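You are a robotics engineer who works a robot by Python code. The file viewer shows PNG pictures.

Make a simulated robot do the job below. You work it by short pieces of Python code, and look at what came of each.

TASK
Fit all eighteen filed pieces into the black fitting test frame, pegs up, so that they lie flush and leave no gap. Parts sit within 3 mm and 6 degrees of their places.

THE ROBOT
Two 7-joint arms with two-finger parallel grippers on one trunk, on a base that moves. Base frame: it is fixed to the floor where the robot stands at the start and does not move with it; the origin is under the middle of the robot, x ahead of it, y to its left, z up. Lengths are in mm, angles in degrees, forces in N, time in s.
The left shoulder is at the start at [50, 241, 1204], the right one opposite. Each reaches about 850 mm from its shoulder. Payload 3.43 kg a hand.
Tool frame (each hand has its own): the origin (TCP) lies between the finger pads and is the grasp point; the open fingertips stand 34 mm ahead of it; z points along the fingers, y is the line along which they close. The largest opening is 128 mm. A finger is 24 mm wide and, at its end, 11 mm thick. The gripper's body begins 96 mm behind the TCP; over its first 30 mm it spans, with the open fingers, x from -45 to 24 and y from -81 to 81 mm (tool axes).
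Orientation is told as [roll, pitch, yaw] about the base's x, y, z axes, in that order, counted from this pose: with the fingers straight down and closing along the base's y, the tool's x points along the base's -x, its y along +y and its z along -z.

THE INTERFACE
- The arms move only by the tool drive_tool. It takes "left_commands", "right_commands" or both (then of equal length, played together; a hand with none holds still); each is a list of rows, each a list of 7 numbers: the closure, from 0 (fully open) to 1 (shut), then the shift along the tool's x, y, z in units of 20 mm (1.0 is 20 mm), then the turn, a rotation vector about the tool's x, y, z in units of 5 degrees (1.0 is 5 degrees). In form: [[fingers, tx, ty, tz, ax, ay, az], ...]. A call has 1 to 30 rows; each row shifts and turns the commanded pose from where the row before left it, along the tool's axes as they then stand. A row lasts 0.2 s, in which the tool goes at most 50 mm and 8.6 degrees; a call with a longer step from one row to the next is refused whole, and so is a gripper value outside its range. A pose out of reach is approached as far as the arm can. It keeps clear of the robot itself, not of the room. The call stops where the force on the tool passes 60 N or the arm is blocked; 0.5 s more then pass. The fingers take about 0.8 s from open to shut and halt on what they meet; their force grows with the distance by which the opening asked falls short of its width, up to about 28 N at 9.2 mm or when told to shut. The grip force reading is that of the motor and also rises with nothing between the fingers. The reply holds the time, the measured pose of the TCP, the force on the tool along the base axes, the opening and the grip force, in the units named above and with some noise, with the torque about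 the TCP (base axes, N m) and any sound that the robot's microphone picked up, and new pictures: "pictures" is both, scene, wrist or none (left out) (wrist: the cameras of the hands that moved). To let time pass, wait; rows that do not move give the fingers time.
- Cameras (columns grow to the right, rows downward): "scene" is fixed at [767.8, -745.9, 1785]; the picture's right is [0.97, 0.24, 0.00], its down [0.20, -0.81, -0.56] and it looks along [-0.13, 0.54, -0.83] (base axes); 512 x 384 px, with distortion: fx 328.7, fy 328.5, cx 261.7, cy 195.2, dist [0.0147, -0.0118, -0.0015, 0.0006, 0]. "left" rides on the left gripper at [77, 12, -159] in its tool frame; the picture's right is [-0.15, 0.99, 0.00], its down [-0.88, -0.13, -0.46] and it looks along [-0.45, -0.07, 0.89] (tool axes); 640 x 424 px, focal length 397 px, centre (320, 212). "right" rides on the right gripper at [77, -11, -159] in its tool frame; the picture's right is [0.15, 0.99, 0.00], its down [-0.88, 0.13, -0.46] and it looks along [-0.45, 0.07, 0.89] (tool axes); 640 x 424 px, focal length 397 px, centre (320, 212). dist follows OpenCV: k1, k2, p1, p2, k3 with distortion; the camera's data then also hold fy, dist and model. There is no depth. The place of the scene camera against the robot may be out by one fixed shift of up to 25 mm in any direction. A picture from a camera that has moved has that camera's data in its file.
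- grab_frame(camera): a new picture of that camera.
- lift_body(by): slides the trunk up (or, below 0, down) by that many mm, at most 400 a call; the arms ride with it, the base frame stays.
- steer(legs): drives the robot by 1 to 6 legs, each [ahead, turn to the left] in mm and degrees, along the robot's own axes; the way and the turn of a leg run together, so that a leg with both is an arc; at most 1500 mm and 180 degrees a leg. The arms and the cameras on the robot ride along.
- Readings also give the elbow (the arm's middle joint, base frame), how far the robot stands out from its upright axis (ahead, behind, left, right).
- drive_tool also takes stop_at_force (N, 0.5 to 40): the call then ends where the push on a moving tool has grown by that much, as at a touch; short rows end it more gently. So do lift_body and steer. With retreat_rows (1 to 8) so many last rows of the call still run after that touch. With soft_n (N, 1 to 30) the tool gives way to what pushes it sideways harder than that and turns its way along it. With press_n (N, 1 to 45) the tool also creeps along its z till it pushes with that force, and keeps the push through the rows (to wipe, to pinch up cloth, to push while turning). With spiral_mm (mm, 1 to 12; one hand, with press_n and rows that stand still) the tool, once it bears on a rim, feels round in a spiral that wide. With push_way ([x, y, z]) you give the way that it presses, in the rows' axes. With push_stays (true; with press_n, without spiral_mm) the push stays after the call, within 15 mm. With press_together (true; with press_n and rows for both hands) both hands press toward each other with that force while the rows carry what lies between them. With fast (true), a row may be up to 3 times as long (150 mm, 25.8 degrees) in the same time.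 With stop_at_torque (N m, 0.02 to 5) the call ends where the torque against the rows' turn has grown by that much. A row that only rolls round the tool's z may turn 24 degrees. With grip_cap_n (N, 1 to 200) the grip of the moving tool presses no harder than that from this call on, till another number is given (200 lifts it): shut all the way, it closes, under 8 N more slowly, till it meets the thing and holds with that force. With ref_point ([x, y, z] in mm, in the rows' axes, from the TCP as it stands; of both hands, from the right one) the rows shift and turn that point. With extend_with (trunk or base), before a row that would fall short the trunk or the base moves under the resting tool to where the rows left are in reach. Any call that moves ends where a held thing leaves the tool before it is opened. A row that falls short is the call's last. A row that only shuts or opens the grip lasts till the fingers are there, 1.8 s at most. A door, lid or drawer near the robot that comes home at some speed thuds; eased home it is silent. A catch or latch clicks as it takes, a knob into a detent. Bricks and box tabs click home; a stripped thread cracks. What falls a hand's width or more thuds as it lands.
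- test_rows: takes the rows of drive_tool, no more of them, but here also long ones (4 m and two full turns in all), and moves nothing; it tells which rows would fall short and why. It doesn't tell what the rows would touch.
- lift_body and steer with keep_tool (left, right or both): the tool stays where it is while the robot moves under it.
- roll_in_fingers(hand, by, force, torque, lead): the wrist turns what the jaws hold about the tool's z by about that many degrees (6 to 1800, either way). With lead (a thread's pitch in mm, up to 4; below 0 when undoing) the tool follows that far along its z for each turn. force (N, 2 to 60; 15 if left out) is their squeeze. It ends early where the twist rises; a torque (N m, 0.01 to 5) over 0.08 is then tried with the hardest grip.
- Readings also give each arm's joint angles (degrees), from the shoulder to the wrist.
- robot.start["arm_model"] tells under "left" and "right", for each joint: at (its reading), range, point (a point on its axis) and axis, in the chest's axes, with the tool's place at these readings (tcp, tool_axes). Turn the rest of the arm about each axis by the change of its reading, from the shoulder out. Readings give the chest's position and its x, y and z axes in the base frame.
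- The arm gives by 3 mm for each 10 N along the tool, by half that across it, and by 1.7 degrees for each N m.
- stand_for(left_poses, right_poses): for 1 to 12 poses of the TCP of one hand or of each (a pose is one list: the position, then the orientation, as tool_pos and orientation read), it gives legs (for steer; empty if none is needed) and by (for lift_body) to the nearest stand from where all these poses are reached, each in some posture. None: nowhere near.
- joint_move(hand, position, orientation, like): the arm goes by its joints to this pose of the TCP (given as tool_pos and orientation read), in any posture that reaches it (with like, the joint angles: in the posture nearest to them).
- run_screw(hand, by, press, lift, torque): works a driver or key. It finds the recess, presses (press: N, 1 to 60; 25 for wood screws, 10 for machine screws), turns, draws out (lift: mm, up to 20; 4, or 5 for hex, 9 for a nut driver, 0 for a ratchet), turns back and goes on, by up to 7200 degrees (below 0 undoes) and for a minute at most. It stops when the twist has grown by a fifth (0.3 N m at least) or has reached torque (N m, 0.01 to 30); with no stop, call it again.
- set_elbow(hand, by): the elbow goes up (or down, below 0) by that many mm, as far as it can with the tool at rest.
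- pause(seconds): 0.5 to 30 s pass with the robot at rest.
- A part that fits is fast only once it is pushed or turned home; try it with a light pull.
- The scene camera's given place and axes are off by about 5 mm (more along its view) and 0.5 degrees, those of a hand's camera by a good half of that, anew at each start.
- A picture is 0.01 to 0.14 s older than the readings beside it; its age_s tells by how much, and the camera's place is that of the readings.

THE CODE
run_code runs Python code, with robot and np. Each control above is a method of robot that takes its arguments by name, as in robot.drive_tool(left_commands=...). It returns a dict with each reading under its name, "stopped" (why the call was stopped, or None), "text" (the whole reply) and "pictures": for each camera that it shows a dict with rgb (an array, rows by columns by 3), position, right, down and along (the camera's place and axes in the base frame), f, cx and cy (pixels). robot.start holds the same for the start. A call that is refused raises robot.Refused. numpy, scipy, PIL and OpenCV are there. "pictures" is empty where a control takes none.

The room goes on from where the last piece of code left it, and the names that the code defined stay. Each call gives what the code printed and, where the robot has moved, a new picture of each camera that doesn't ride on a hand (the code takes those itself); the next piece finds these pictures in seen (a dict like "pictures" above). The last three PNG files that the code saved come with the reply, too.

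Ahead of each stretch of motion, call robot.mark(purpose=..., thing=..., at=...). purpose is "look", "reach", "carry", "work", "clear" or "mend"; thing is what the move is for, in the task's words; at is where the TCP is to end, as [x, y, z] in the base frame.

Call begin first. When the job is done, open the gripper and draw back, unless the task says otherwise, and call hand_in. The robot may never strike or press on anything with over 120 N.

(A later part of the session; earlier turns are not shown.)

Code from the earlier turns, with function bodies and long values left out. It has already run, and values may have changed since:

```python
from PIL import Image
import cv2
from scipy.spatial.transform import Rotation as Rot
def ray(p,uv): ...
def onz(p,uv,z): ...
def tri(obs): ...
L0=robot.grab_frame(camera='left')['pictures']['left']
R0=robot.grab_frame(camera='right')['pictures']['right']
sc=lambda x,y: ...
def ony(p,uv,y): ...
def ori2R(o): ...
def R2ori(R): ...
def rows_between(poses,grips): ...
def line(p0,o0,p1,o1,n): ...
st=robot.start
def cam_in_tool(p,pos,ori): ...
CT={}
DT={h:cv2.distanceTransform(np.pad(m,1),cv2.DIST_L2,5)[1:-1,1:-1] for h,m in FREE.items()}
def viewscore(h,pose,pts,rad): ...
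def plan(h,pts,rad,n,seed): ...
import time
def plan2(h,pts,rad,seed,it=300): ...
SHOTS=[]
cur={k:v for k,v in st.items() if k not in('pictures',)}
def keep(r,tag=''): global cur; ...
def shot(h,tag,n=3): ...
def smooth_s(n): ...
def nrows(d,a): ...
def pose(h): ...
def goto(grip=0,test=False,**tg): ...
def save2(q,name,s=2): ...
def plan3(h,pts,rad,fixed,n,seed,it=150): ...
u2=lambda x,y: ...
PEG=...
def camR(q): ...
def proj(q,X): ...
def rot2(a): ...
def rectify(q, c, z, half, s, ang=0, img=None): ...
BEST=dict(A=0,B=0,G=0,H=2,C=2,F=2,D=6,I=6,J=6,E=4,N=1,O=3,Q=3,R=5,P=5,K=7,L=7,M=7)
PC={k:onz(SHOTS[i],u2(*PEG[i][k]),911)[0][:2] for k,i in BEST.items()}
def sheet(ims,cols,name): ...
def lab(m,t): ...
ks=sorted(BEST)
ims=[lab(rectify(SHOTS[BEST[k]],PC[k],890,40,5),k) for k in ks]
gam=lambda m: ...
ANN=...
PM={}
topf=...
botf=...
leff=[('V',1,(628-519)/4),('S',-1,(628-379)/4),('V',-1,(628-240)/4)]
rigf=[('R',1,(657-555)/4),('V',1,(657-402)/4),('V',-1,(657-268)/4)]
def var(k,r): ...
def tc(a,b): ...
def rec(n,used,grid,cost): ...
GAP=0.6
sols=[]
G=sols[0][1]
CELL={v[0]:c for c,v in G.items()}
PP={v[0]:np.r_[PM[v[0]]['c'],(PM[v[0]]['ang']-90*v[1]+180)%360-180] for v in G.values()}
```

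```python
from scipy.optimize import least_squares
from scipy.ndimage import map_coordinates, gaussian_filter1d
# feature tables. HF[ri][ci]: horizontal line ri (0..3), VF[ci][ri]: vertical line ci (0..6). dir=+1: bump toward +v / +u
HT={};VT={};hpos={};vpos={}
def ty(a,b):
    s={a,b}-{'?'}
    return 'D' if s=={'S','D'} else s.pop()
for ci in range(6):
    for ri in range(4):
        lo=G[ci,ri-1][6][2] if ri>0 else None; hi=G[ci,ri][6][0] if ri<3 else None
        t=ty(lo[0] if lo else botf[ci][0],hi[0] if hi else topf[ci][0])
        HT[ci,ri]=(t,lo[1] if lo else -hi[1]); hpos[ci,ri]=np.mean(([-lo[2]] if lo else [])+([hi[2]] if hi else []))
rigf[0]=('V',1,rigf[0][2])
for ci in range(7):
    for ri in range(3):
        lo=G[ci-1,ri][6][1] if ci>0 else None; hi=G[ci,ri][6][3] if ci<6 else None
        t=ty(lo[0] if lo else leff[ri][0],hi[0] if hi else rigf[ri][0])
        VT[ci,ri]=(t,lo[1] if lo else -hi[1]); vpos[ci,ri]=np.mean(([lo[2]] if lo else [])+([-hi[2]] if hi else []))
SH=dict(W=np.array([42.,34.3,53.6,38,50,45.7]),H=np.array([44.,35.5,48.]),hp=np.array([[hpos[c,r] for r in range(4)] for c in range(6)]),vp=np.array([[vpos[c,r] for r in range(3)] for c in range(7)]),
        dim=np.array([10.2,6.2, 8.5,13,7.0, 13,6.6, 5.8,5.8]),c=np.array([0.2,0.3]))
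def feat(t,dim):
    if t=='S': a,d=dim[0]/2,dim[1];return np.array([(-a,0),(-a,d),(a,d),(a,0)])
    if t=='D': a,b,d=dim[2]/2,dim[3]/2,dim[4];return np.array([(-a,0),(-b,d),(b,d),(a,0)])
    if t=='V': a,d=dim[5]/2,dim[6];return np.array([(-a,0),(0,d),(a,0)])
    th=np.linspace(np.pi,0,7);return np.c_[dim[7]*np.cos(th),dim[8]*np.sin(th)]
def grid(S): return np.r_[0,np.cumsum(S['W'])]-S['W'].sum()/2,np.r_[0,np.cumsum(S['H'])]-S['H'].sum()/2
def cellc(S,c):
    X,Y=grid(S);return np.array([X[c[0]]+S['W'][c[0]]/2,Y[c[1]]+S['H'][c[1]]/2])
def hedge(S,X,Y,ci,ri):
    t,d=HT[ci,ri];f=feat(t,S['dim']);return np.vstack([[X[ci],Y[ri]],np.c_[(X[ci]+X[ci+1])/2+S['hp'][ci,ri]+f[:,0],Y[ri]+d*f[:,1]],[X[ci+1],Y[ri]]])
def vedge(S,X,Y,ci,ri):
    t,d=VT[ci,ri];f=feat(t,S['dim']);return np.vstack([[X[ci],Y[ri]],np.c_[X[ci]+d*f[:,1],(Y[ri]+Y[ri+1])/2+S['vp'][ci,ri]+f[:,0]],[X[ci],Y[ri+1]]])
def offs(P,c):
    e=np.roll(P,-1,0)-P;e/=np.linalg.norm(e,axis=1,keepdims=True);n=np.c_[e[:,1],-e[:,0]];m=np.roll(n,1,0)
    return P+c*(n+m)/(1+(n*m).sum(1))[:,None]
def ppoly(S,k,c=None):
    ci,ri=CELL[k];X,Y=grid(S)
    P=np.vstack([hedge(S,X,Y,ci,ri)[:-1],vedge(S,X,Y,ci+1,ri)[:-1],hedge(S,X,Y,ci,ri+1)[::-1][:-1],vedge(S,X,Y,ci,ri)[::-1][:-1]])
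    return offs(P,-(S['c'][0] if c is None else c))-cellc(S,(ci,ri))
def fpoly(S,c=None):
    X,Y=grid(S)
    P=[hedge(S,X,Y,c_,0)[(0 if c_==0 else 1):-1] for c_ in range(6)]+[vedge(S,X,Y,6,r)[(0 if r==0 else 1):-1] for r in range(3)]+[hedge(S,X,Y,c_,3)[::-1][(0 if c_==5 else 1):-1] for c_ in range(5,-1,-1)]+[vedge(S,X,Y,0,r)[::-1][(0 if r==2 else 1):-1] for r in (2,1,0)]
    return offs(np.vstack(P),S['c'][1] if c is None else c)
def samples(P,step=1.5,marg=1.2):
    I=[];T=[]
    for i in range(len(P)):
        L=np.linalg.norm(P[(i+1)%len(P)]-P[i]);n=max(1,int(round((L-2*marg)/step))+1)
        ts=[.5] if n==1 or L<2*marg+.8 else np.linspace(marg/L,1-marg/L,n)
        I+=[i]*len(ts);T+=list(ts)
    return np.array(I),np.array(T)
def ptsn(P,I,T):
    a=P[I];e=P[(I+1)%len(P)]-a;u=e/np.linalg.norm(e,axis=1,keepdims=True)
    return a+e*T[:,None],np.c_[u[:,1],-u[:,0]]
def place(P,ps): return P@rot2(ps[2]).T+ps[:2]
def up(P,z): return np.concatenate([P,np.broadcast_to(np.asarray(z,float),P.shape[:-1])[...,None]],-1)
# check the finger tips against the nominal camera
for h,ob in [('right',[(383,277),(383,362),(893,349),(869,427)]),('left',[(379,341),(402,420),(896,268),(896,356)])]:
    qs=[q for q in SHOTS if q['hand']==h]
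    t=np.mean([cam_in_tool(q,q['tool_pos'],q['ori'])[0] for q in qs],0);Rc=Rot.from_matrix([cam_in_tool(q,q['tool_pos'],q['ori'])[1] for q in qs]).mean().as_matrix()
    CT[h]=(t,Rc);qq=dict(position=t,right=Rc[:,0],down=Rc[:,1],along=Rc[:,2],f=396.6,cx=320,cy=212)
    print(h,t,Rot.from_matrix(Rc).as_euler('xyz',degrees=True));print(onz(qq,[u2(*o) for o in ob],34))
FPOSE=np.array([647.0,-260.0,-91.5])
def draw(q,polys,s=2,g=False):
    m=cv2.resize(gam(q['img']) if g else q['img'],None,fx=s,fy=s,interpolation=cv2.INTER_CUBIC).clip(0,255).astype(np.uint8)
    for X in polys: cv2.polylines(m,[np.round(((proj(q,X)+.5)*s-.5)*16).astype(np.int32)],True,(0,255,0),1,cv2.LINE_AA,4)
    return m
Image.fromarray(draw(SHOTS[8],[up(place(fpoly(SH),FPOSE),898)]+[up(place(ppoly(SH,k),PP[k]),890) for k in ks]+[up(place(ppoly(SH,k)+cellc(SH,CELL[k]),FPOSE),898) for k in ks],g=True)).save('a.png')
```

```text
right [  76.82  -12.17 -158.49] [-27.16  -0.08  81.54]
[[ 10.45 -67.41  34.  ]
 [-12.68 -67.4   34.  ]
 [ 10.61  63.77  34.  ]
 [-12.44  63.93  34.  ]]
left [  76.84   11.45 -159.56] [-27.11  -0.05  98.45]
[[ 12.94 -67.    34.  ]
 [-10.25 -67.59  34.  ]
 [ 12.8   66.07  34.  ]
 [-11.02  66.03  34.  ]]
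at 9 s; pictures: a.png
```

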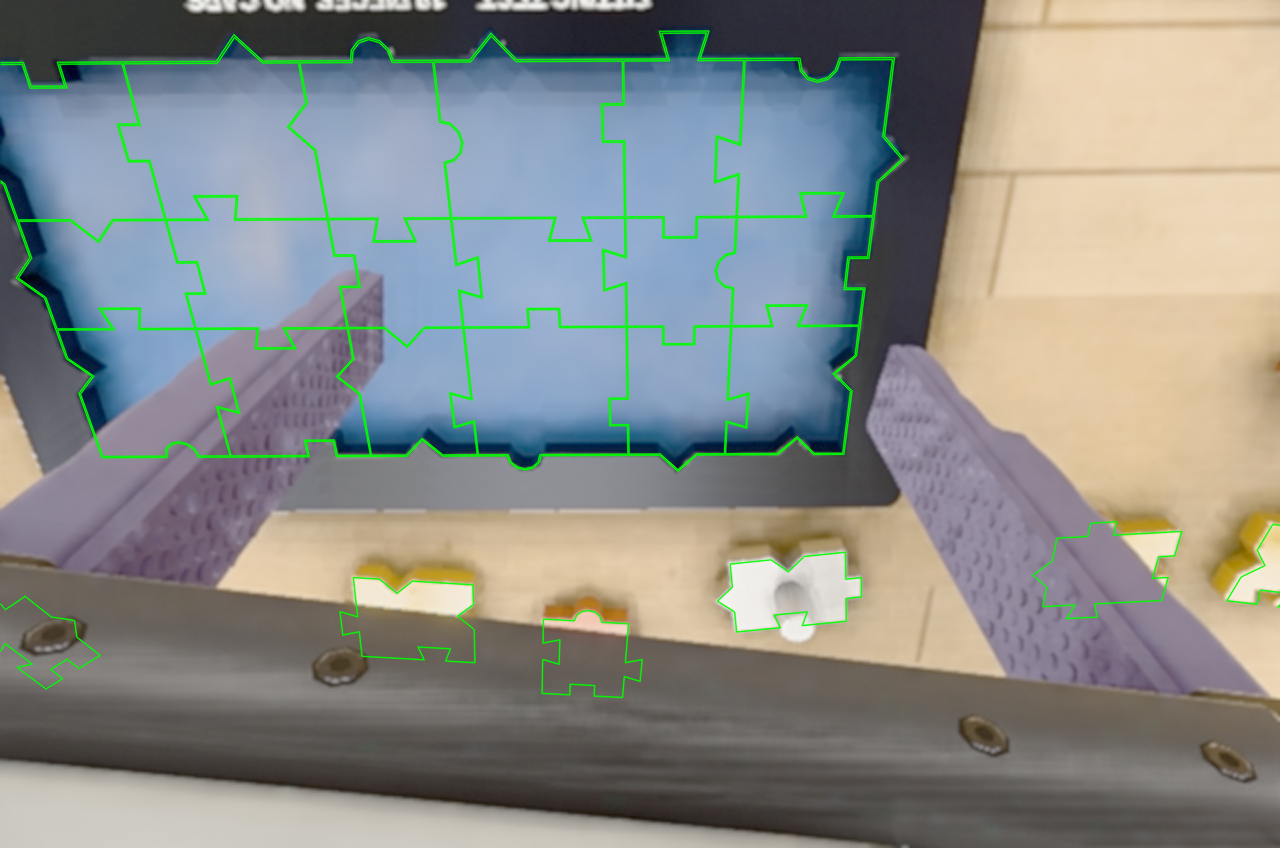

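```python
for q,h in [(L0,'left'),(R0,'right')]:
    q.update(img=q['rgb'].astype(np.float32),hand=h,tag='s0',tool_pos=np.array(st[h+'_tool_pos']),ori=np.array(st[h+'_orientation']),open=127.9,id=len(SHOTS));SHOTS.append(q)
for q in SHOTS: q['free']=DT[q['hand']]
def featimg(q):
    if 'fi' not in q:
        m=np.clip(q['img'],0,255)/255
        q['fi']=(255*m**0.7).astype(np.float32)
    return q['fi']
def mkcam(q,mount,dp):
    # mount: 6 (shift in tool axes, rotvec in camera axes, deg); dp: 6 (shift and rotvec in base axes)
    h=q['hand'];Rt=ori2R(q['ori'])
    p=0.5*(q['position']+q['tool_pos']+Rt@CT[h][0])+Rt@mount[:3]+dp[:3]
    U,_,Vt=np.linalg.svd(camR(q)+Rt@CT[h][1])
    R=Rot.from_rotvec(dp[3:],degrees=True).as_matrix()@U@Vt@Rot.from_rotvec(mount[3:],degrees=True).as_matrix()
    return dict(position=p,right=R[:,0],down=R[:,1],along=R[:,2],f=q['f'],cx=q['cx']-.5+CXO,cy=q['cy']-.5+CXO)
CXO=0.0
def seg_d(p,a,b):
    e=b-a;t=np.clip(((p-a)@e)/(e@e+1e-9),0,1);return np.linalg.norm(p-a-t[:,None]*e,axis=1)
def peg_clear(cam,X,pegs,r=8.0):
    # pegs: (x,y,z0,z1); True where the ray to X passes no peg
    ok=np.ones(len(X),bool);o=cam['position']
    for x,y,z0,z1 in pegs:
        for z in np.linspace(z0,z1,6):
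            s=(z-o[2])/(X[:,2]-o[2]);Y=o[:2]+(X[:,:2]-o[:2])*s[:,None]
            ok&=~((np.linalg.norm(Y-[x,y],axis=1)<r)&(s<=1.001))
    return ok
def find_edges(q,cam,X,N,rng=1.5,sig=1.2,thr=10,tl=.8):
    ts=np.arange(-rng-1,rng+1.01,.1);Tn=np.c_[-N[:,1],N[:,0]];fi=featimg(q)
    prof=0
    for a in (-tl,0,tl):
        W=X[:,None,:]+up(N[:,None,:]*ts[None,:,None]+a*Tn[:,None,:],0)
        uv=proj(cam,W).astype(np.float32)
        prof=prof+cv2.remap(fi,uv[...,0],uv[...,1],cv2.INTER_CUBIC,borderMode=cv2.BORDER_REPLICATE)/3
    g=np.linalg.norm(gaussian_filter1d(prof,2.0,axis=1,order=1),axis=2)*10
    pk=(g[:,1:-1]>=g[:,:-2])&(g[:,1:-1]>g[:,2:])&(np.abs(ts[1:-1])<=rng)
    sc_=np.where(pk,g[:,1:-1]*np.exp(-.5*(ts[1:-1]/sig)**2),0);j=sc_.argmax(1)+1;i=np.arange(len(X))
    a,b,c=g[i,j-1],g[i,j],g[i,j+1];d=ts[j]+.1*np.clip(.5*(a-c)/(a-2*b+c-1e-9),-1,1)
    ok=(sc_.max(1)>0)&(b>thr)
    return d,b,ok
def visible(q,cam,X,m=4):
    uv=proj(cam,X);ok=(uv[:,0]>3)&(uv[:,0]<636)&(uv[:,1]>3)&(uv[:,1]<420)&((X-cam['position'])@cam['along']>50)
    return ok&(q['free'][np.clip(uv[:,1],0,423).astype(int),np.clip(uv[:,0],0,639).astype(int)]>m)
def wallw(cam,X,Nout,th=10):
    v=cam['position']-X;return th*(v[:,:2]*Nout).sum(1)/v[:,2]
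class Pack:
    def __init__(s,d): s.k=list(d);s.sh=[np.shape(d[k]) for k in s.k];s.n=np.cumsum([0]+[int(np.prod(x)) for x in s.sh])
    def v(s,d): return np.concatenate([np.ravel(d[k]) for k in s.k]).astype(float)
    def d(s,v): return {k:v[a:b].reshape(h) for k,h,a,b in zip(s.k,s.sh,s.n[:-1],s.n[1:])}
ST=dict(SH);ST.update(pp=np.array([PP[k] for k in ks]),fp=FPOSE.copy(),z=np.array([890.,898,888,880,911]),ml=np.zeros(6),mr=np.zeros(6),dp=np.zeros((len(SHOTS),6)))
SMP={k:samples(ppoly(SH,k),2.0) for k in ks};SMP['frame']=samples(fpoly(SH),2.0)
def cams_of(S): return [mkcam(q,S['ml' if q['hand']=='left' else 'mr'],S['dp'][i]) for i,q in enumerate(SHOTS[:len(S['dp'])])]
def objpts(S,k):
    P=place(fpoly(S),S['fp']) if k=='frame' else place(ppoly(S,k),S['pp'][ks.index(k)])
    return ptsn(P,*SMP[k])
def collect(S,rng,sig):
    OB=[];cams=cams_of(S)
    for k in ks+['frame']:
        Y,N=objpts(S,k)
        for i,cam in enumerate(cams):
            q=SHOTS[i]
            if k=='frame' and q['hand']=='left': continue
            for zi in ([1,2] if k=='frame' else [0]):
                X=up(Y,S['z'][zi]);ok=visible(q,cam,X)
                if ok.sum()<8: continue
                ww=wallw(cam,X,-N if k=='frame' else N)
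                ok&=(ww>2.5) if zi==2 else ((ww<.2)|(ww>2.0))
                if k!='frame': ok&=peg_clear(cam,X,[(*S['pp'][ks.index(k)][:2],S['z'][0],S['z'][4])])
                idx=np.where(ok)[0]
                if len(idx)<8: continue
                d,g,o=find_edges(q,cam,X[idx],N[idx],rng,sig);idx=idx[o]
                if len(idx)<8: continue
                uv=proj(cam,X[idx]+up(N[idx]*d[o,None],0))
                w=np.minimum(g[o]/30,1)**.5*np.minimum(260/np.linalg.norm(X[idx]-cam['position'],axis=1),1)**1.5
                OB.append((k,i,zi,idx,uv,w))
    return OB
def resid(S,OB,split=False):
    cams=cams_of(S);cache={};R=[]
    for k,i,zi,idx,uv,w in OB:
        if k not in cache: cache[k]=objpts(S,k)
        Y,N=cache[k];R.append(((onz(cams[i],uv,S['z'][zi])[:,:2]-Y[idx])*N[idx]).sum(1)*(1 if split else w/.35))
    if split: return R
    R=np.concatenate(R);R=np.sign(R)*np.sqrt(np.log1p(R*R))
    pr=[(S['dp']/[.45,.45,.45,.07,.07,.07]).ravel()]+[S[m]/[2,2,2,.3,.3,.3] for m in('ml','mr')]+[(S['z']-[890,898,888,880,911])/20,(S['c']-.25)/1,(S['hp']-SH['hp']).ravel()/2,(S['vp']-SH['vp']).ravel()/2]
    for i,d in PEG.items():
        for k,uv in d.items(): pr.append((onz(cams[i],u2(*uv),S['z'][4])[0,:2]-S['pp'][ks.index(k)][:2])/.5)
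    return np.concatenate([R*.7]+pr)
PK=Pack(ST);t0=time.time()
def gn(f,x,it=2,eps=1e-3):
    for _ in range(it):
        r=f(x);J=np.array([(f(x+eps*e)-r)/eps for e in np.eye(len(x))]).T
        dx=-np.linalg.solve(J.T@J+1e-6*np.eye(len(x)),J.T@r)
        best=min([.5,1,1.6,2.4],key=lambda a:(f(x+a*dx)**2).sum());x=x+best*dx
    return x,J
for rng,sig in [(2.5,2.0),(1.5,1.2)]:
    OB=collect(ST,rng,sig);x,J=gn(lambda v:resid(PK.d(v),OB),PK.v(ST),2);ST=PK.d(x)
    R=np.concatenate(resid(ST,OB,True));print(len(R),np.median(np.abs(R)),time.time()-t0)
for k in ['W','H','dim','c','z','fp','ml','mr','dp']: print(k,ST[k])
```

```text
4216 0.18310460358558797 6.835445880889893
4355 0.14439372202069775 13.858428239822388
W [41.79 34.05 53.75 37.9  50.12 45.95]
H [43.95 36.   47.75]
dim [ 9.99  5.93  7.76 13.03  6.88 12.98  6.88  5.86  5.7 ]
c [-0.04  0.39]
z [891.51 898.97 890.3  880.   912.45]
fp [ 646.51 -257.6   -91.33]
ml [-0.72  0.98  1.29  0.41  0.04 -0.33]
mr [ 1.21  1.08 -1.23  0.05  0.24 -0.15]
dp [[ 0.19  0.35 -0.01  0.03  0.02  0.08]
 [ 0.19  0.08 -0.11  0.05 -0.01 -0.01]
 [-0.63  0.01 -0.03 -0.03  0.09 -0.06]
 [-0.18 -0.05  0.31 -0.01  0.05  0.02]
 [ 0.3  -0.17  0.73 -0.   -0.01 -0.09]
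 [-0.35 -0.04 -0.61 -0.01  0.05  0.04]
 [ 0.05  0.25 -0.94  0.05 -0.01  0.1 ]
 [-0.    0.15  0.37  0.02 -0.03 -0.02]
 [ 0.42  0.05 -0.14  0.01 -0.03 -0.  ]
 [ 0.18 -0.41  0.2  -0.06 -0.05 -0.02]
 [-0.   -0.07  0.28 -0.05 -0.04 -0.03]]
at 9 s; pictures: none, as the robot has not moved
```

```python
cams=cams_of(ST)
Rs=resid(ST,OB,True)
for (k,i,zi,idx,uv,w),r in zip(OB,Rs):
    if len(r)>35: print(k,i,zi,len(r),'med %.2f mad %.2f'%(np.median(r),np.median(np.abs(r-np.median(r)))),end=' | ')
def zoom(q,cam,c,half,s,polys,g=False,interp=cv2.INTER_CUBIC):
    u=proj(cam,np.array(c,float));M=np.array([[s,0,-(u[0]-half)*s],[0,s,-(u[1]-half)*s]])
    m=cv2.warpAffine(gam(q['img']) if g else q['img'],M,(int(2*half*s),int(2*half*s)),flags=interp).clip(0,255).astype(np.uint8)
    for X in polys:
        p=proj(cam,X)@M[:,:2].T+M[:,2]
        cv2.polylines(m,[np.round(p*16).astype(np.int32)],True,(0,255,0),1,cv2.LINE_AA,4)
    return m
ims=[]
for k,i in [('N',1),('B',0),('F',2),('O',3),('C',2),('M',7)]:
    ps=ST['pp'][ks.index(k)]
    ims.append(zoom(SHOTS[i],cams[i],[*ps[:2],891.5],55,5,[up(place(ppoly(ST,k),ps),ST['z'][0])]))
sheet(ims,3,'a.png')
ps=ST['pp'][ks.index('N')]
sheet([zoom(SHOTS[1],cams[1],[*ps[:2],891.5],50,8,[],interp=cv2.INTER_NEAREST),zoom(SHOTS[0],cams[0],[*ST['pp'][1][:2],891.5],50,8,[],interp=cv2.INTER_NEAREST)],2,'b.png')
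```

```text
A 0 0 79 med -0.12 mad 0.14 | A 9 0 36 med 0.03 mad 0.22 | B 0 0 64 med 0.03 mad 0.18 | B 9 0 68 med -0.02 mad 0.29 | C 0 0 76 med 0.05 mad 0.14 | C 2 0 81 med 0.02 mad 0.09 | C 9 0 70 med 0.21 mad 0.20 | D 2 0 63 med 0.02 mad 0.12 | D 4 0 92 med -0.07 mad 0.12 | D 6 0 120 med -0.11 mad 0.12 | E 4 0 73 med 0.02 mad 0.11 | E 6 0 50 med -0.01 mad 0.14 | F 2 0 105 med 0.03 mad 0.13 | G 0 0 81 med 0.01 mad 0.10 | G 9 0 55 med 0.13 mad 0.16 | G 10 0 77 med 0.34 mad 0.16 | H 0 0 77 med 0.00 mad 0.12 | H 2 0 106 med -0.08 mad 0.16 | H 9 0 79 med 0.25 mad 0.19 | I 2 0 43 med 0.10 mad 0.13 | I 4 0 76 med 0.01 mad 0.09 | I 6 0 60 med 0.02 mad 0.10 | J 2 0 63 med -0.06 mad 0.13 | J 4 0 69 med -0.03 mad 0.09 | J 6 0 99 med -0.05 mad 0.09 | K 7 0 91 med -0.02 mad 0.09 | K 8 0 65 med 0.08 mad 0.13 | L 7 0 80 med -0.14 mad 0.12 | M 3 0 85 med -0.00 mad 0.15 | M 5 0 63 med -0.01 mad 0.10 | M 7 0 88 med 0.02 mad 0.09 | N 1 0 104 med -0.03 mad 0.13 | N 10 0 89 med 0.03 mad 0.31 | O 1 0 82 med 0.07 mad 0.13 | O 3 0 70 med -0.03 mad 0.15 | P 3 0 79 med 0.05 mad 0.13 | P 5 0 65 med -0.04 mad 0.12 | Q 1 0 112 med 0.03 mad 0.12 | Q 3 0 75 med -0.04 mad 0.11 | R 3 0 60 med 0.10 mad 0.10 | R 5 0 81 med 0.03 mad 0.09 | frame 1 1 101 med -0.17 mad 0.24 | frame 3 1 90 med -0.03 mad 0.16 | frame 3 2 48 med 0.07 mad 0.04 | frame 7 1 55 med 0.01 mad 0.24 | frame 7 2 37 med -0.02 mad 0.09 | frame 8 1 338 med 0.03 mad 0.26 | frame 8 2 190 med -0.03 mad 0.09 | frame 10 1 120 med 0.15 mad 0.56 |
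at 9 s; pictures: a.png, b.png
```

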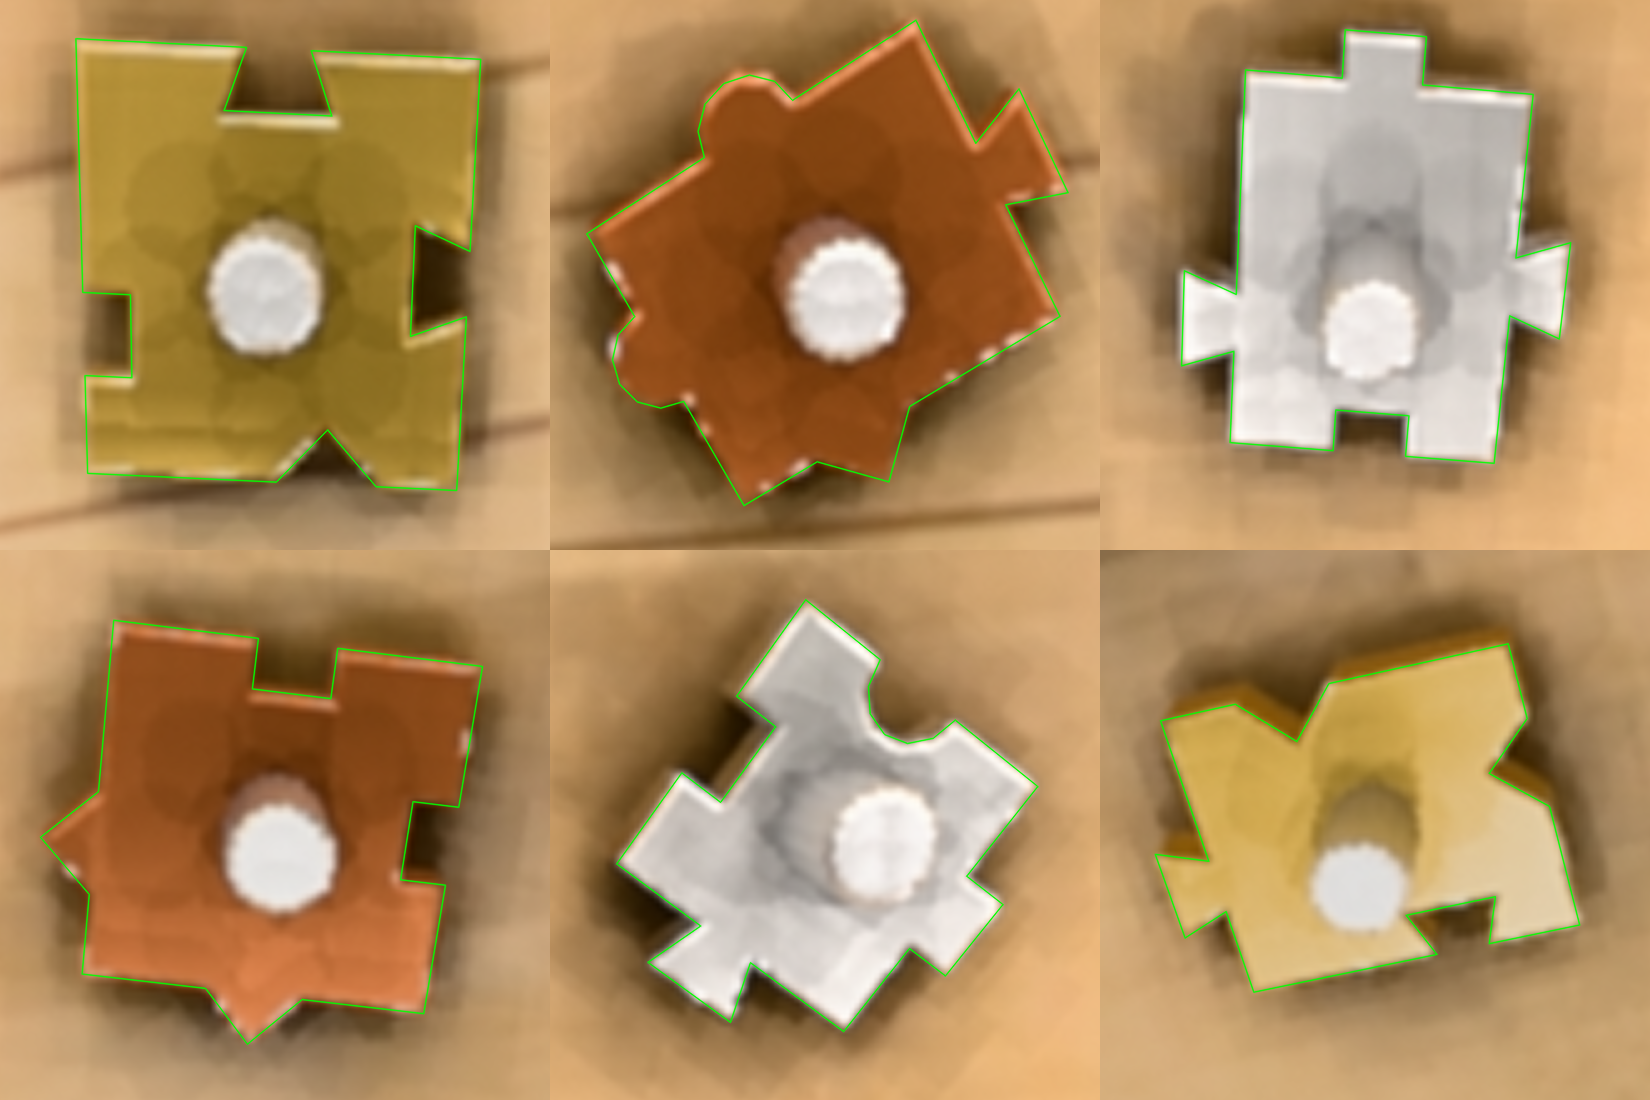

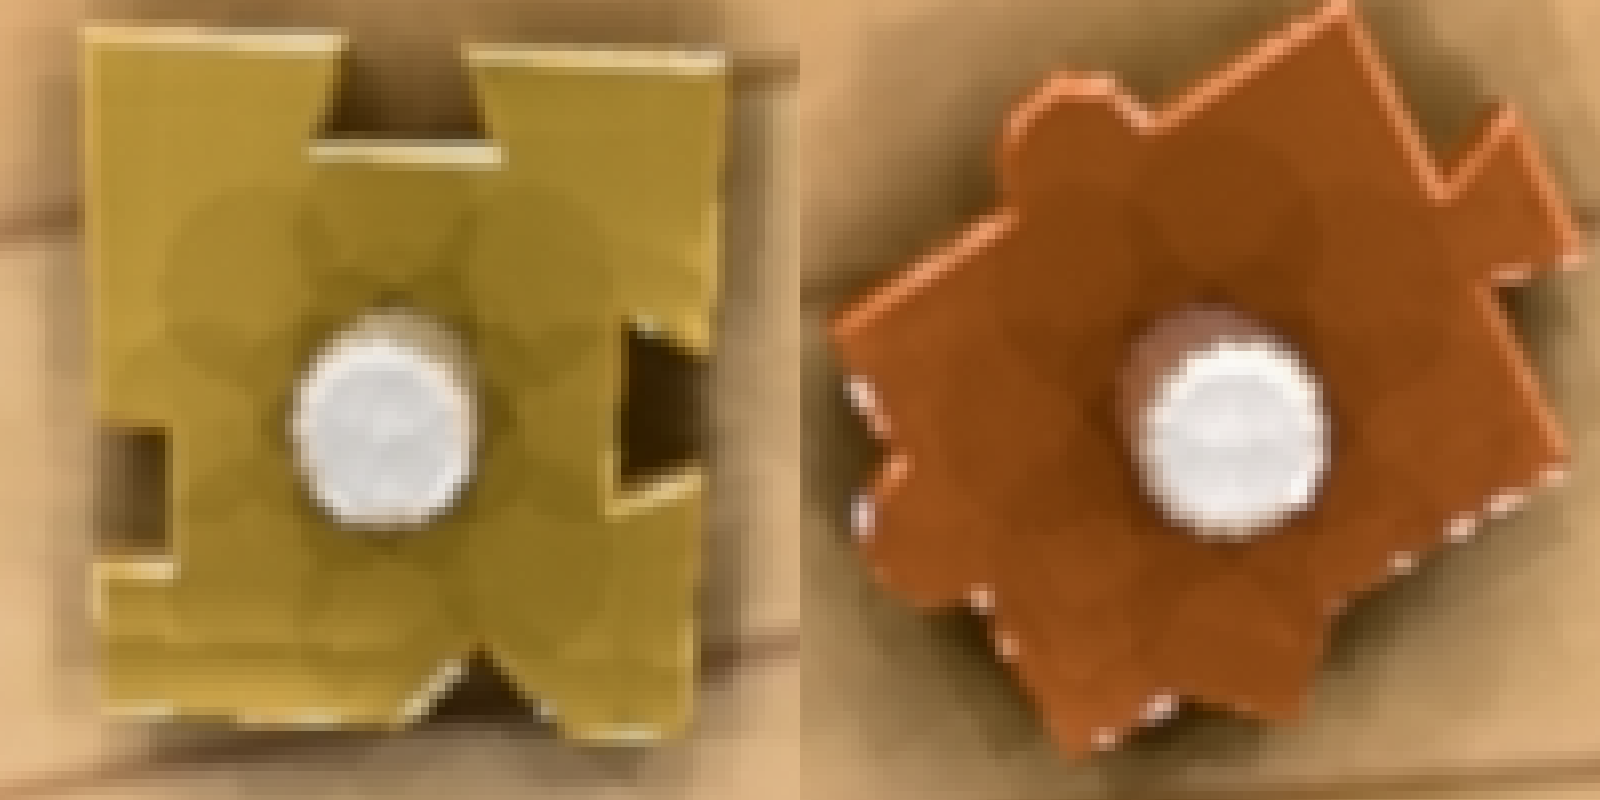

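```python
GAM=1.0
def featimg(q):
    if q.get('fg')!=GAM:
        q['fi']=(np.clip(q['img'],0,255)/255).astype(np.float32)**GAM;q['fg']=GAM
    return q['fi']
def find_edges(q,cam,X,N,rng=1.5,sig=1.2,thr=10,tl=.8,ret=False):
    ts=np.arange(-rng-1,rng+1.01,.1);Tn=np.c_[-N[:,1],N[:,0]];fi=featimg(q)
    prof=0
    for a in (-tl,0,tl):
        W=X[:,None,:]+up(N[:,None,:]*ts[None,:,None]+a*Tn[:,None,:],0)
        uv=proj(cam,W).astype(np.float32)
        prof=prof+cv2.remap(fi,uv[...,0],uv[...,1],cv2.INTER_CUBIC,borderMode=cv2.BORDER_REPLICATE)/3
    mean=np.maximum(prof.mean(1,keepdims=True),.08**GAM)
    prof=prof*(255*mean**(1/GAM-1)/GAM)      # back to display units, linearly
    g=np.linalg.norm(gaussian_filter1d(prof,2.0,axis=1,order=1),axis=2)*10
    pk=(g[:,1:-1]>=g[:,:-2])&(g[:,1:-1]>g[:,2:])&(np.abs(ts[1:-1])<=rng)
    sc_=np.where(pk,g[:,1:-1]*np.exp(-.5*(ts[1:-1]/sig)**2),0);j=sc_.argmax(1)+1;i=np.arange(len(X))
    a,b,c=g[i,j-1],g[i,j],g[i,j+1];d=ts[j]+.1*np.clip(.5*(a-c)/(a-2*b+c-1e-9),-1,1)
    ok=(sc_.max(1)>0)&(b>thr)
    return (d,b,ok,prof,ts) if ret else (d,b,ok)
RES={}
for GAM in [1.0,1.6,2.2]:
    S=dict(ST)
    for it in range(2):
        OB=collect(S,1.3,1.0);x,J=gn(lambda v:resid(PK.d(v),OB),PK.v(S),2);S=PK.d(x)
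    Rs=resid(S,OB,True);RES[GAM]=S
    far=np.concatenate([r for o,r in zip(OB,Rs) if o[1]>=9 and o[0]!='frame']);near=np.concatenate([r for o,r in zip(OB,Rs) if o[1]<9 and o[0]!='frame'])
    frm=np.concatenate([r for o,r in zip(OB,Rs) if o[0]=='frame' and o[2]==1 and o[1]<9])
    print(GAM,'c',S['c'],'dim',S['dim'],'z',S['z'],'far',np.median(far).round(2),'near',np.median(near).round(2),'mad',np.median(np.abs(near)).round(3),np.median(np.abs(frm)).round(3),S['W'].sum(),S['H'].sum(),S['ml'],S['mr'])
```

```text
1.0 c [0.03 0.39] dim [10.    5.96  7.76 13.11  6.93 12.99  6.91  5.89  5.79] z [891.68 899.09 890.16 880.   912.56] far 0.14 near -0.01 mad 0.111 0.2 263.70344813499133 127.80120494151942 [-0.79  1.14  1.36  0.38  0.04 -0.34] [ 1.28  1.08 -1.29  0.01  0.24 -0.15]
1.6 c [0.13 0.35] dim [ 9.99  6.    7.8  13.13  6.97 12.98  6.98  5.91  5.85] z [891.84 899.33 889.9  880.   912.67] far 0.13 near -0.01 mad 0.108 0.192 263.8428220448914 127.89225434353841 [-0.95  1.42  1.38  0.36  0.03 -0.35] [ 1.32  1.19 -1.3  -0.03  0.25 -0.15]
2.2 c [0.21 0.33] dim [ 9.98  6.01  7.79 13.15  6.98 12.96  7.01  5.89  5.93] z [891.95 899.58 889.69 880.   912.74] far 0.09 near -0.01 mad 0.109 0.216 263.92863171295426 127.95148180574009 [-1.    1.64  1.4   0.34  0.02 -0.35] [ 1.39  1.31 -1.33 -0.06  0.25 -0.15]
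at 9 s; pictures: none, as the robot has not moved
```

```python
GAM=2.2;ST=RES[2.2];ST['dim']=np.array([10,6,7.9,13.05,7,13,7,5.95,5.95])
for k in ['W','H','hp','vp','fp']: print(k,ST[k].tolist() if False else ST[k])
ZP,ZF,ZFL=ST['z'][0],ST['z'][1],ST['z'][2];TH=10.0;PEGH=20.8
MOUNT={'left':ST['ml'].copy(),'right':ST['mr'].copy()}
PP={k:ST['pp'][i].copy() for i,k in enumerate(ks)};FPOSE=ST['fp'].copy()
wrap=lambda a:(a+180)%360-180
def slot(k): return np.r_[place(cellc(ST,CELL[k]),FPOSE),FPOSE[2]]
for k in ks: print(k,PP[k],slot(k),round(wrap(slot(k)[2]-PP[k][2]),1))
# outer edge of the frame's top plate
cams=cams_of(ST)
def outer(hu,hv): return np.array([(-hu,-hv),(hu,-hv),(hu,hv),(-hu,hv)])
Po=place(outer(154.5,86.5),FPOSE);Io,To=samples(Po,3,8);Y,N=ptsn(Po,Io,To)
for i in (1,3,7,8):
    X=up(Y,ZF);ok=visible(SHOTS[i],cams[i],X,6);ww=wallw(cams[i],X,N);d,g,o=find_edges(SHOTS[i],cams[i],X,N,2.5,2.5)
    for s in range(4):
        m=ok&o&(Io==s)
        if m.sum()>4: print(i,s,m.sum(),'ww %.1f d %.2f sd %.2f'%(ww[m].mean(),np.median(d[m]),d[m].std()))
YAW={'left':None,'right':None}
def yawnow(h):
    y=cur[h+'_orientation'][2]
    return y if YAW[h] is None else YAW[h]+wrap(y-YAW[h])
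def prof(d,vmax,ramp=2.0,nmin=1):
    for n in range(nmin,40):
        w=np.minimum(np.minimum(np.arange(n)+.55,n-np.arange(n)-.55),ramp);w=w/w.sum()
        if abs(d)*w.max()<=vmax: return np.cumsum(w)
def arc(p0,o0,p1,yaw1,zc,zs0,zs1,tilt1=(0,0)):
    p0=np.array(p0,float);p1=np.array(p1,float);zc=max(zc,p0[2],p1[2])
    U=p0[2]+(zc-p0[2])*prof(zc-p0[2],24,2.5) if zc-p0[2]>1 else np.array([zc])
    D=zc+(p1[2]-zc)*prof(zc-p1[2],19,2.5) if zc-p1[2]>1 else np.array([p1[2]])
    dist=np.linalg.norm(p1[:2]-p0[:2]);dy=yaw1-o0[2]
    n=max(len(prof(dist,44,2.2)),len(prof(dy,8.4,1.2)))
    Hs=prof(dist,44,2.2,n);Ys=prof(dy,8.4,1.2,n)
    a=0 if p0[2]>=zs0 else int(np.argmax(U>=zs0))+1       # rows before the sideways move starts
    b=int((D>=zs1).sum())                                   # descent rows that may overlap it
    d0=max(a+n-b,len(U) if zc-p0[2]>1 else 0);tot=max(d0+len(D),a+n)
    out=[(p0,ori2R(o0))];o1=np.array([*tilt1,yaw1])
    for i in range(tot):
        z=D[min(i-d0,len(D)-1)] if i>=d0 else U[min(i,len(U)-1)]
        s,t=(0,0) if i<a else (Hs[min(i-a,n-1)],Ys[min(i-a,n-1)])
        out.append((np.r_[p0[:2]+(p1[:2]-p0[:2])*s,z],ori2R(np.array(o0)+(o1-o0)*t)))
    return out,a
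def clos(op): return float(np.clip(1-op/128,0,1))
def here(h):
    p,o=pose(h);o[2]=yawnow(h);return p,o
ZG=ZP+34+5.5
p,o=here('right')
ps,a=arc(p,o,[*PP['O'][:2],ZG],-19,985,960,957)
rows=rows_between(ps,[clos(70)]*(len(ps)-1));print(len(rows),np.array([x[0] for x in ps]));print(robot.test_rows(right_commands=rows)['text'])
```

```text
W [41.94 34.01 53.88 37.97 50.14 45.98]
H [44.02 36.01 47.93]
hp [[-0.12 -3.93  3.97 -3.92]
 [-0.17  0.    0.03  0.05]
 [10.25 -9.99 -0.04 10.17]
 [-2.1   0.07 -0.09  0.1 ]
 [-7.91  7.95 -0.01 -7.95]
 [ 0.01 -0.06  0.05 -6.04]]
vp [[ 4.7  -0.33 -7.02]
 [ 5.11 -0.99  6.99]
 [-5.06 -0.97  7.  ]
 [ 0.21  1.09  7.  ]
 [-4.99 -1.01 -6.97]
 [-0.06  0.96  0.01]
 [ 5.01  1.05 -7.01]]
fp [ 647.   -257.34  -91.34]
A [568.55 286.25 168.94] [ 607.65 -145.39  -91.34] 99.7
B [551.08 184.48  25.19] [ 604.65 -273.2   -91.34] -116.5
C [697.12 233.97 -39.33] [ 646.76 -184.29  -91.34] -52.0
D [791.36 251.25 -13.15] [ 687.69 -229.2   -91.34] -78.2
E [908.84 219.5  -92.4 ] [ 606.76 -183.35  -91.34] 1.1
F [740.06 146.24 -10.67] [ 643.62 -318.19  -91.34] -80.7
G [560.48  25.17  40.17] [ 603.62 -317.25  -91.34] -131.5
H [675.34  59.71 -96.42] [ 605.73 -227.29  -91.34] 5.1
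I [777.31  63.61 170.28] [ 686.61 -275.12  -91.34] 98.4
J [ 775.38  -12.94 -176.81] [ 688.71 -185.27  -91.34] 85.5
K [ 782.62 -140.58  -84.37] [ 642.5  -366.24  -91.34] -7.0
L [ 816.   -225.97  174.06] [ 647.65 -146.33  -91.34] 94.6
M [ 793.32 -294.17   -6.22] [ 689.6  -147.31  -91.34] -85.1
N [ 506.1  -495.7   165.99] [ 685.58 -319.17  -91.34] 102.7
O [ 679.01 -472.6  -107.92] [ 602.5  -365.3   -91.34] 16.6
P [ 798.9  -455.2    31.39] [ 644.65 -274.14  -91.34] -122.7
Q [ 628.83 -578.68  -67.29] [ 645.73 -228.22  -91.34] -24.1
R [ 750.13 -594.61 -107.93] [ 684.45 -367.22  -91.34] 16.6
1 0 37 ww 2.8 d 1.33 sd 0.29
1 1 31 ww 2.6 d 0.23 sd 0.60
1 2 15 ww -9.6 d 1.33 sd 0.25
3 1 27 ww 2.4 d 1.25 sd 0.06
3 2 40 ww -3.8 d 1.54 sd 0.19
7 1 17 ww -7.4 d 1.23 sd 0.08
7 2 91 ww -1.3 d 1.38 sd 0.27
8 1 8 ww -8.7 d 0.77 sd 0.15
8 2 72 ww -6.6 d 0.82 sd 0.36
8 3 31 ww -3.9 d 1.52 sd 0.09
12 [[ 651.9  -199.1   986.3 ]
 [ 652.89 -209.13  986.3 ]
 [ 655.7  -237.39  986.3 ]
 [ 659.67 -277.5   986.3 ]
 [ 663.65 -317.61  986.3 ]
 [ 667.62 -357.73  986.3 ]
 [ 671.6  -397.84  986.3 ]
 [ 675.58 -437.95  982.93]
 [ 678.2  -464.39  973.43]
 [ 679.01 -472.6   958.11]
 [ 679.01 -472.6   943.09]
 [ 679.01 -472.6   934.21]
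 [ 679.01 -472.6   931.45]]
every row is in reach
at 9 s; pictures: scene
```

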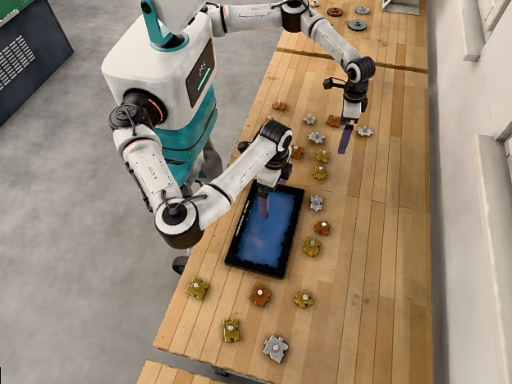

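```python
ST['W']=np.round(ST['W']);ST['H']=np.round(ST['H']);ST['hp']=np.round(ST['hp']);ST['vp']=np.round(ST['vp']);ST['dim']=np.array([10,6,8,13,7,13,7,6,6.])
PK2=Pack({k:ST[k] for k in ['c','pp','fp','z','ml','mr','dp']})
for it in range(2):
    OB=collect(ST,1.2,.9);x,J=gn(lambda v:resid({**ST,**PK2.d(v)},OB),PK2.v(ST),2);ST.update(PK2.d(x))
for k in ['c','z','fp','ml','mr']: print(k,ST[k])
ZP,ZF,ZFL=ST['z'][0],ST['z'][1],ST['z'][2]
MOUNT={'left':ST['ml'].copy(),'right':ST['mr'].copy()}
PP={k:ST['pp'][i].copy() for i,k in enumerate(ks)};FPOSE=ST['fp'].copy()
ZG=ZP+34+5.5
def brief(r,h):
    print('t',r['t'],'stop',r['stopped'],r[h+'_tool_pos'],r[h+'_orientation'],'F',r[h+'_wrist_force'],'T',r[h+'_ft_torque'],'open',r[h+'_opening'],r[h+'_gripper_force'],'J',r[h+'_joint angles'])
    ex=[l for l in r['text'].split('\n') if not any(l.startswith(s) for s in ('t:','left_','right_','left joints','right joints','trunk','robot x','stands','chest'))]
    if ex: print(ex)
p,o=here('right');ps,a=arc(p,o,[*PP['O'][:2],ZG],-18,985,960,957);n=len(ps)-1
rows=rows_between(ps,[clos(76)]*n)
p,o=here('left');pl=[(p+(np.array([600,430,1020])-p)*s,ori2R(o+(np.array([0,0,15])-o)*s)) for s in np.r_[0,prof(1,9,2.2,n)]]
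rl=rows_between(pl,[0]*n)
tx=robot.test_rows(right_commands=rows,left_commands=rl)['text'];print(tx)
if 'short' not in tx:
    robot.mark(purpose='reach',thing='filed piece',at=[*PP['O'][:2],ZG])
    r=keep(robot.drive_tool(right_commands=rows,left_commands=rl));YAW['right']=-18;YAW['left']=15;brief(r,'right');print(PP['O'],ZG)
    q=shot('right','preO');cam=mkcam(q,MOUNT['right'],np.zeros(6))
    Image.fromarray(draw(q,[up(place(ppoly(ST,k),PP[k]),ZP) for k in 'OP']+[up(place(fpoly(ST),FPOSE),ZF)]) if False else draw({**q,**cam},[up(place(ppoly(ST,k),PP[k]),ZP) for k in 'OP']+[up(place(fpoly(ST),FPOSE),ZF)])).save('a.png')
```

```text
c [0.21 0.32]
z [891.86 899.53 889.62 880.   912.64]
fp [ 647.07 -257.42  -91.33]
ml [-1.04  1.64  1.4   0.34  0.02 -0.36]
mr [ 1.3   1.29 -1.32 -0.06  0.24 -0.15]
every row is in reach
t 12.2 stop None [680.6, -473.9, 932.2] [-0.2, 0.0, -17.8] F [-0.2, -0.8, -0.5] T [0.02, -0.05, 0.02] open 75.7 0.2 J [78.2, 76.9, -83.9, 93.3, -93.1, 84.9, -145.7]
[ 679.1  -472.68 -107.95] 931.3585827429188
at 12 s; pictures: scene, a.png
```

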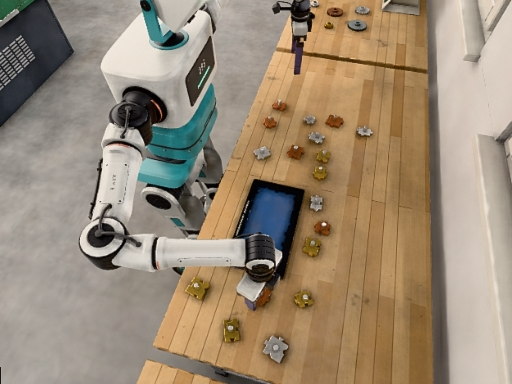

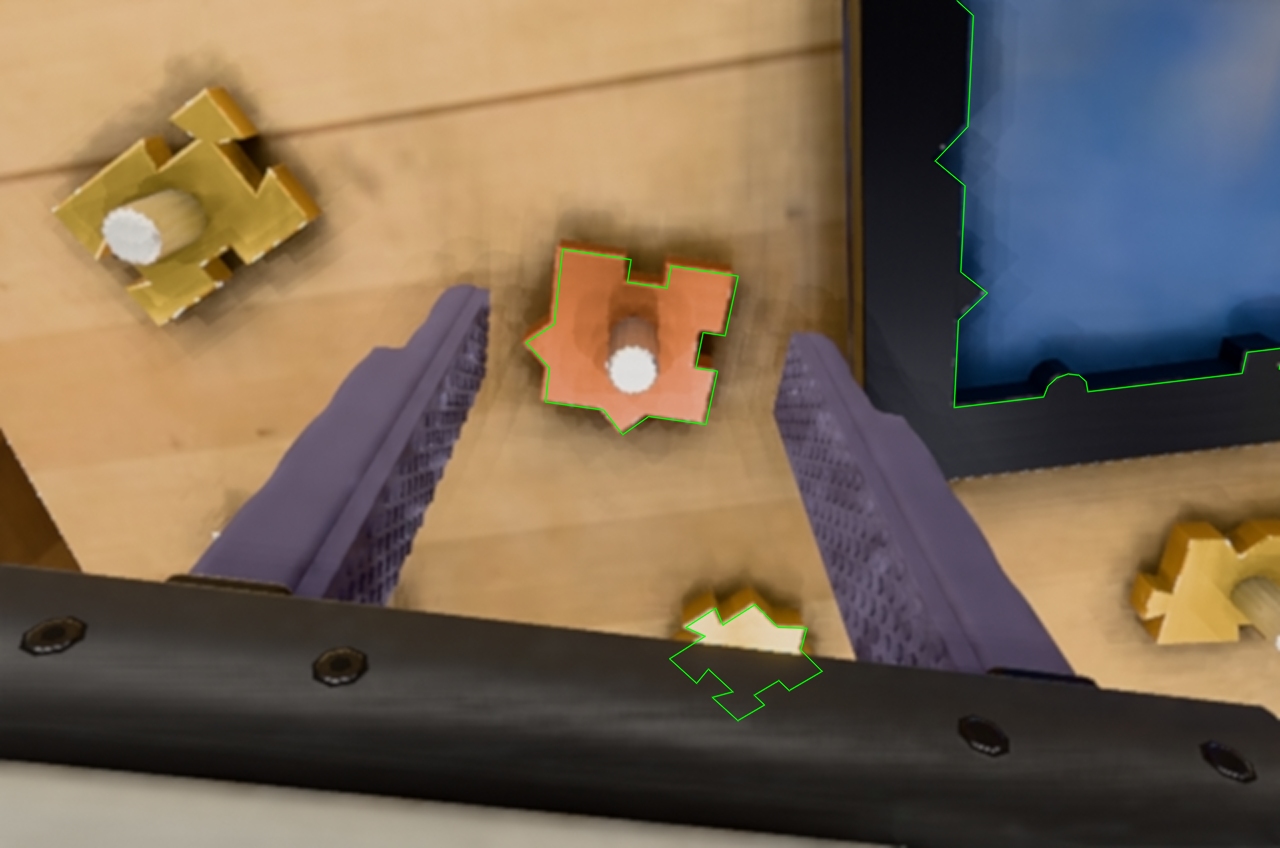

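```python
BODY=np.ones((424,640),np.uint8);cv2.fillPoly(BODY,[np.array([(0,276),(640,345),(640,424),(0,424)])],0)
def fingermask(q):
    m=q['img'];R_,G_,B_=m[...,0],m[...,1],m[...,2]
    f=((B_>G_*1.12)&(R_>G_*1.02)&(B_>R_*1.0)&(G_>38)).astype(np.uint8)
    body=BODY if q['hand']=='right' else BODY[:,::-1]
    f=cv2.morphologyEx(f,cv2.MORPH_OPEN,np.ones((3,3)));f=cv2.morphologyEx(f,cv2.MORPH_CLOSE,np.ones((7,7)))
    n,l,s,_=cv2.connectedComponentsWithStats(f);out=np.zeros_like(f)
    for i in range(1,n):
        if s[i,4]>1500:
            cs,_=cv2.findContours((l==i).astype(np.uint8),cv2.RETR_EXTERNAL,cv2.CHAIN_APPROX_SIMPLE);cv2.fillPoly(out,cs,1)
    return ((1-out)*body).astype(np.uint8)
MASK={}
def setmask(q,key):
    if (q['hand'],key) not in MASK: MASK[q['hand'],key]=cv2.distanceTransform(np.pad(fingermask(q),1),cv2.DIST_L2,5)[1:-1,1:-1]
    q['free']=MASK[q['hand'],key]
POLY={k:ppoly(ST,k,0.22) for k in ks};POLY['frame']=fpoly(ST,0.32);POLY['outer']=outer(155.8,87.85)
SM={k:samples(POLY[k],1.5,1.1) for k in ks};SM['frame']=samples(POLY['frame'],2,1.2);SM['outer']=samples(POLY['outer'],4,8)
PLACED={}
def toolcam(h):
    t,Rc=CT[h];return t+MOUNT[h][:3],Rc@Rot.from_rotvec(MOUNT[h][3:],degrees=True).as_matrix()
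def tool_of(cam,h):
    t,Rc=toolcam(h);R=camR(cam)@Rc.T;return cam['position']-R@t,R
def hull_mask(cam,k,ps,z):
    m=np.zeros((424,640),np.uint8);P=place(POLY[k],ps)
    for zz in np.linspace(z-TH,z,6): cv2.fillPoly(m,[np.round(proj(cam,up(P,zz))).astype(np.int32)],1)
    return cv2.dilate(m,np.ones((7,7)))
def inmask(m,uv): return m[np.clip(np.round(uv[:,1]),0,423).astype(int),np.clip(np.round(uv[:,0]),0,639).astype(int)]>0
def fit_piece(q,cam,k,ps,z,stages=((2.5,2),(1.3,1),(.9,.7)),peg=True,prior=None,freez=0):
    ps=np.array(ps,float);ps0=ps.copy();dz=0.
    for rng,sig in stages:
        Y,N=ptsn(place(POLY[k],ps),*SM[k]);X=up(Y,z+dz);ww=wallw(cam,X,N)
        ok=visible(q,cam,X,3.5)&((ww<.3)|(ww>1.8))&peg_clear(cam,X,[(ps[0],ps[1],z,z+PEGH)],7.6)
        idx=np.where(ok)[0];d,g,o=find_edges(q,cam,X[idx],N[idx],rng,sig);idx=idx[o];w=np.minimum(g[o]/30,1)**.5
        uv=proj(cam,X[idx]+up(N[idx]*d[o,None],0))
        def f(v):
            Y,N=ptsn(place(POLY[k],v[:3]),SM[k][0][idx],SM[k][1][idx])
            r=((onz(cam,uv,z+v[3])[:,:2]-Y)*N).sum(1)*w
            return np.r_[r,.15*(v[:3]-ps0)/(prior if prior is not None else 20),.15*v[3]/max(freez,1e-3)]
        s=least_squares(f,np.r_[ps,dz],loss='soft_l1',f_scale=.15);ps,dz=s.x[:3],s.x[3]
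    r=s.fun[:-4];sd=np.sqrt(np.diag(np.linalg.inv(s.jac.T@s.jac)))[:3]*.2
    return ps,dict(n=len(idx),mad=float(np.median(np.abs(r))),sd=sd,dz=dz,uv=uv)
def to_tool(cam,h,ps,z):
    p,R=tool_of(cam,h);Rp=Rot.from_euler('z',ps[2],degrees=True).as_matrix()
    return R.T@(np.r_[ps[:2],z]-p),R.T@Rp
def from_tool(cam,h,H):
    p,R=tool_of(cam,h);X=p+R@H[0];Rp=R@H[1];return np.r_[X[:2],np.degrees(np.arctan2(Rp[1,0],Rp[0,0]))],X[2]
def hyaw(H): return np.degrees(np.arctan2(H[1][1,0],H[1][0,0]))
setmask(q,76);Image.fromarray((q['free']>0).astype(np.uint8)*255).save('b.png')
cam=mkcam(q,MOUNT['right'],np.zeros(6))
for fz in (0,3):
    ps,inf=fit_piece(q,cam,'O',PP['O'],ZP,freez=fz);H=to_tool(cam,'right',ps,ZP+inf['dz']);print(ps,{k:v for k,v in inf.items() if k!='uv'},H[0],hyaw(H))
t,Rc=toolcam('right');qq=dict(position=t,right=Rc[:,0],down=Rc[:,1],along=Rc[:,2],f=396.6,cx=319.5,cy=211.5)
print(onz(qq,[u2(*o) for o in [(383,277),(893,349),(489,290),(792,334)]],34))
print(q['position']-q['tool_pos']-ori2R(q['ori'])@CT['right'][0],tool_of(cam,'right')[0])
```

```text
[ 678.35 -473.7  -107.7 ] {'n': 131, 'mad': 0.12611217947674258, 'sd': array([0.03, 0.04, 0.09]), 'dz': np.float64(2.8773748843651205e-06)} [ 1.58 -0.55 39.93] -90.10834849567104
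[ 678.3  -473.69 -107.7 ] {'n': 131, 'mad': 0.12693865619834208, 'sd': array([0.1 , 0.04, 0.09]), 'dz': np.float64(0.10688717443947189)} [ 1.62 -0.55 39.82] -90.10721722264292
[[ 10.75 -65.41  34.  ]
 [ 11.35  66.84  34.  ]
 [ 11.38 -38.91  34.  ]
 [ 11.42  39.65  34.  ]]
[-0.61  0.57 -0.63] [ 680.1  -473.54  931.79]
at 12 s; pictures: b.png
```

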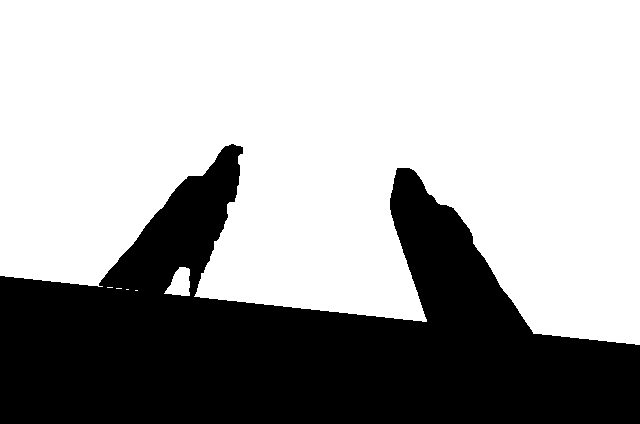

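```python
def onx(p,uv,x):
    d=ray(p,uv); o=np.array(p['position'])
    return o+d*((x-o[0])/d[:,0])[:,None]
pts_=[(383,277),(365,270),(342,272),(278,325),(240,332),(0,512),(893,349),(910,346),(930,353),(995,425),(1025,435)]
for x in (11,12,13.5): print(onx(qq,[u2(*o) for o in pts_],x)[:,1:].round(1).tolist())
for z in (28.5,34): print(onz(qq,[u2(*o) for o in [(383,277),(383,362),(893,349),(869,427),(489,290),(792,334),(775,410)]],z)[:,:2].round(1).tolist())
a_=Image.fromarray(q['rgb']).crop((170,120,470,260)).resize((1500,700),Image.BICUBIC);a_.save('a.png')
s_=shot('scene','sc',6);Image.fromarray(s_['rgb']).crop((215,235,315,335)).resize((900,900),Image.BICUBIC).save('b.png')
```

```text
[[-65.2, 33.3], [-70.6, 36.6], [-75.1, 32.6], [-75.5, -5.6], [-80.5, -11.6], [-81.9, -76.0], [67.2, 35.0], [73.3, 39.4], [77.7, 36.1], [78.5, -5.3], [84.0, -8.5]]
[[-64.4, 30.4], [-69.8, 33.7], [-74.1, 29.7], [-74.6, -7.9], [-79.5, -13.8], [-80.9, -77.3], [66.1, 32.1], [72.0, 36.5], [76.4, 33.2], [77.1, -7.6], [82.6, -10.7]]
[[-63.2, 26.1], [-68.4, 29.3], [-72.7, 25.4], [-73.1, -11.3], [-77.9, -17.1], [-79.3, -79.1], [64.3, 27.8], [70.2, 32.0], [74.4, 28.8], [75.2, -11.1], [80.4, -14.1]]
[[12.7, -63.9], [-10.0, -63.7], [13.2, 64.6], [-9.4, 64.9], [13.3, -38.1], [13.3, 38.2], [-8.2, 38.9]]
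[[10.7, -65.4], [-12.6, -65.3], [11.3, 66.8], [-11.9, 67.1], [11.4, -38.9], [11.4, 39.7], [-10.7, 40.3]]
at 12 s; pictures: a.png, b.png
```

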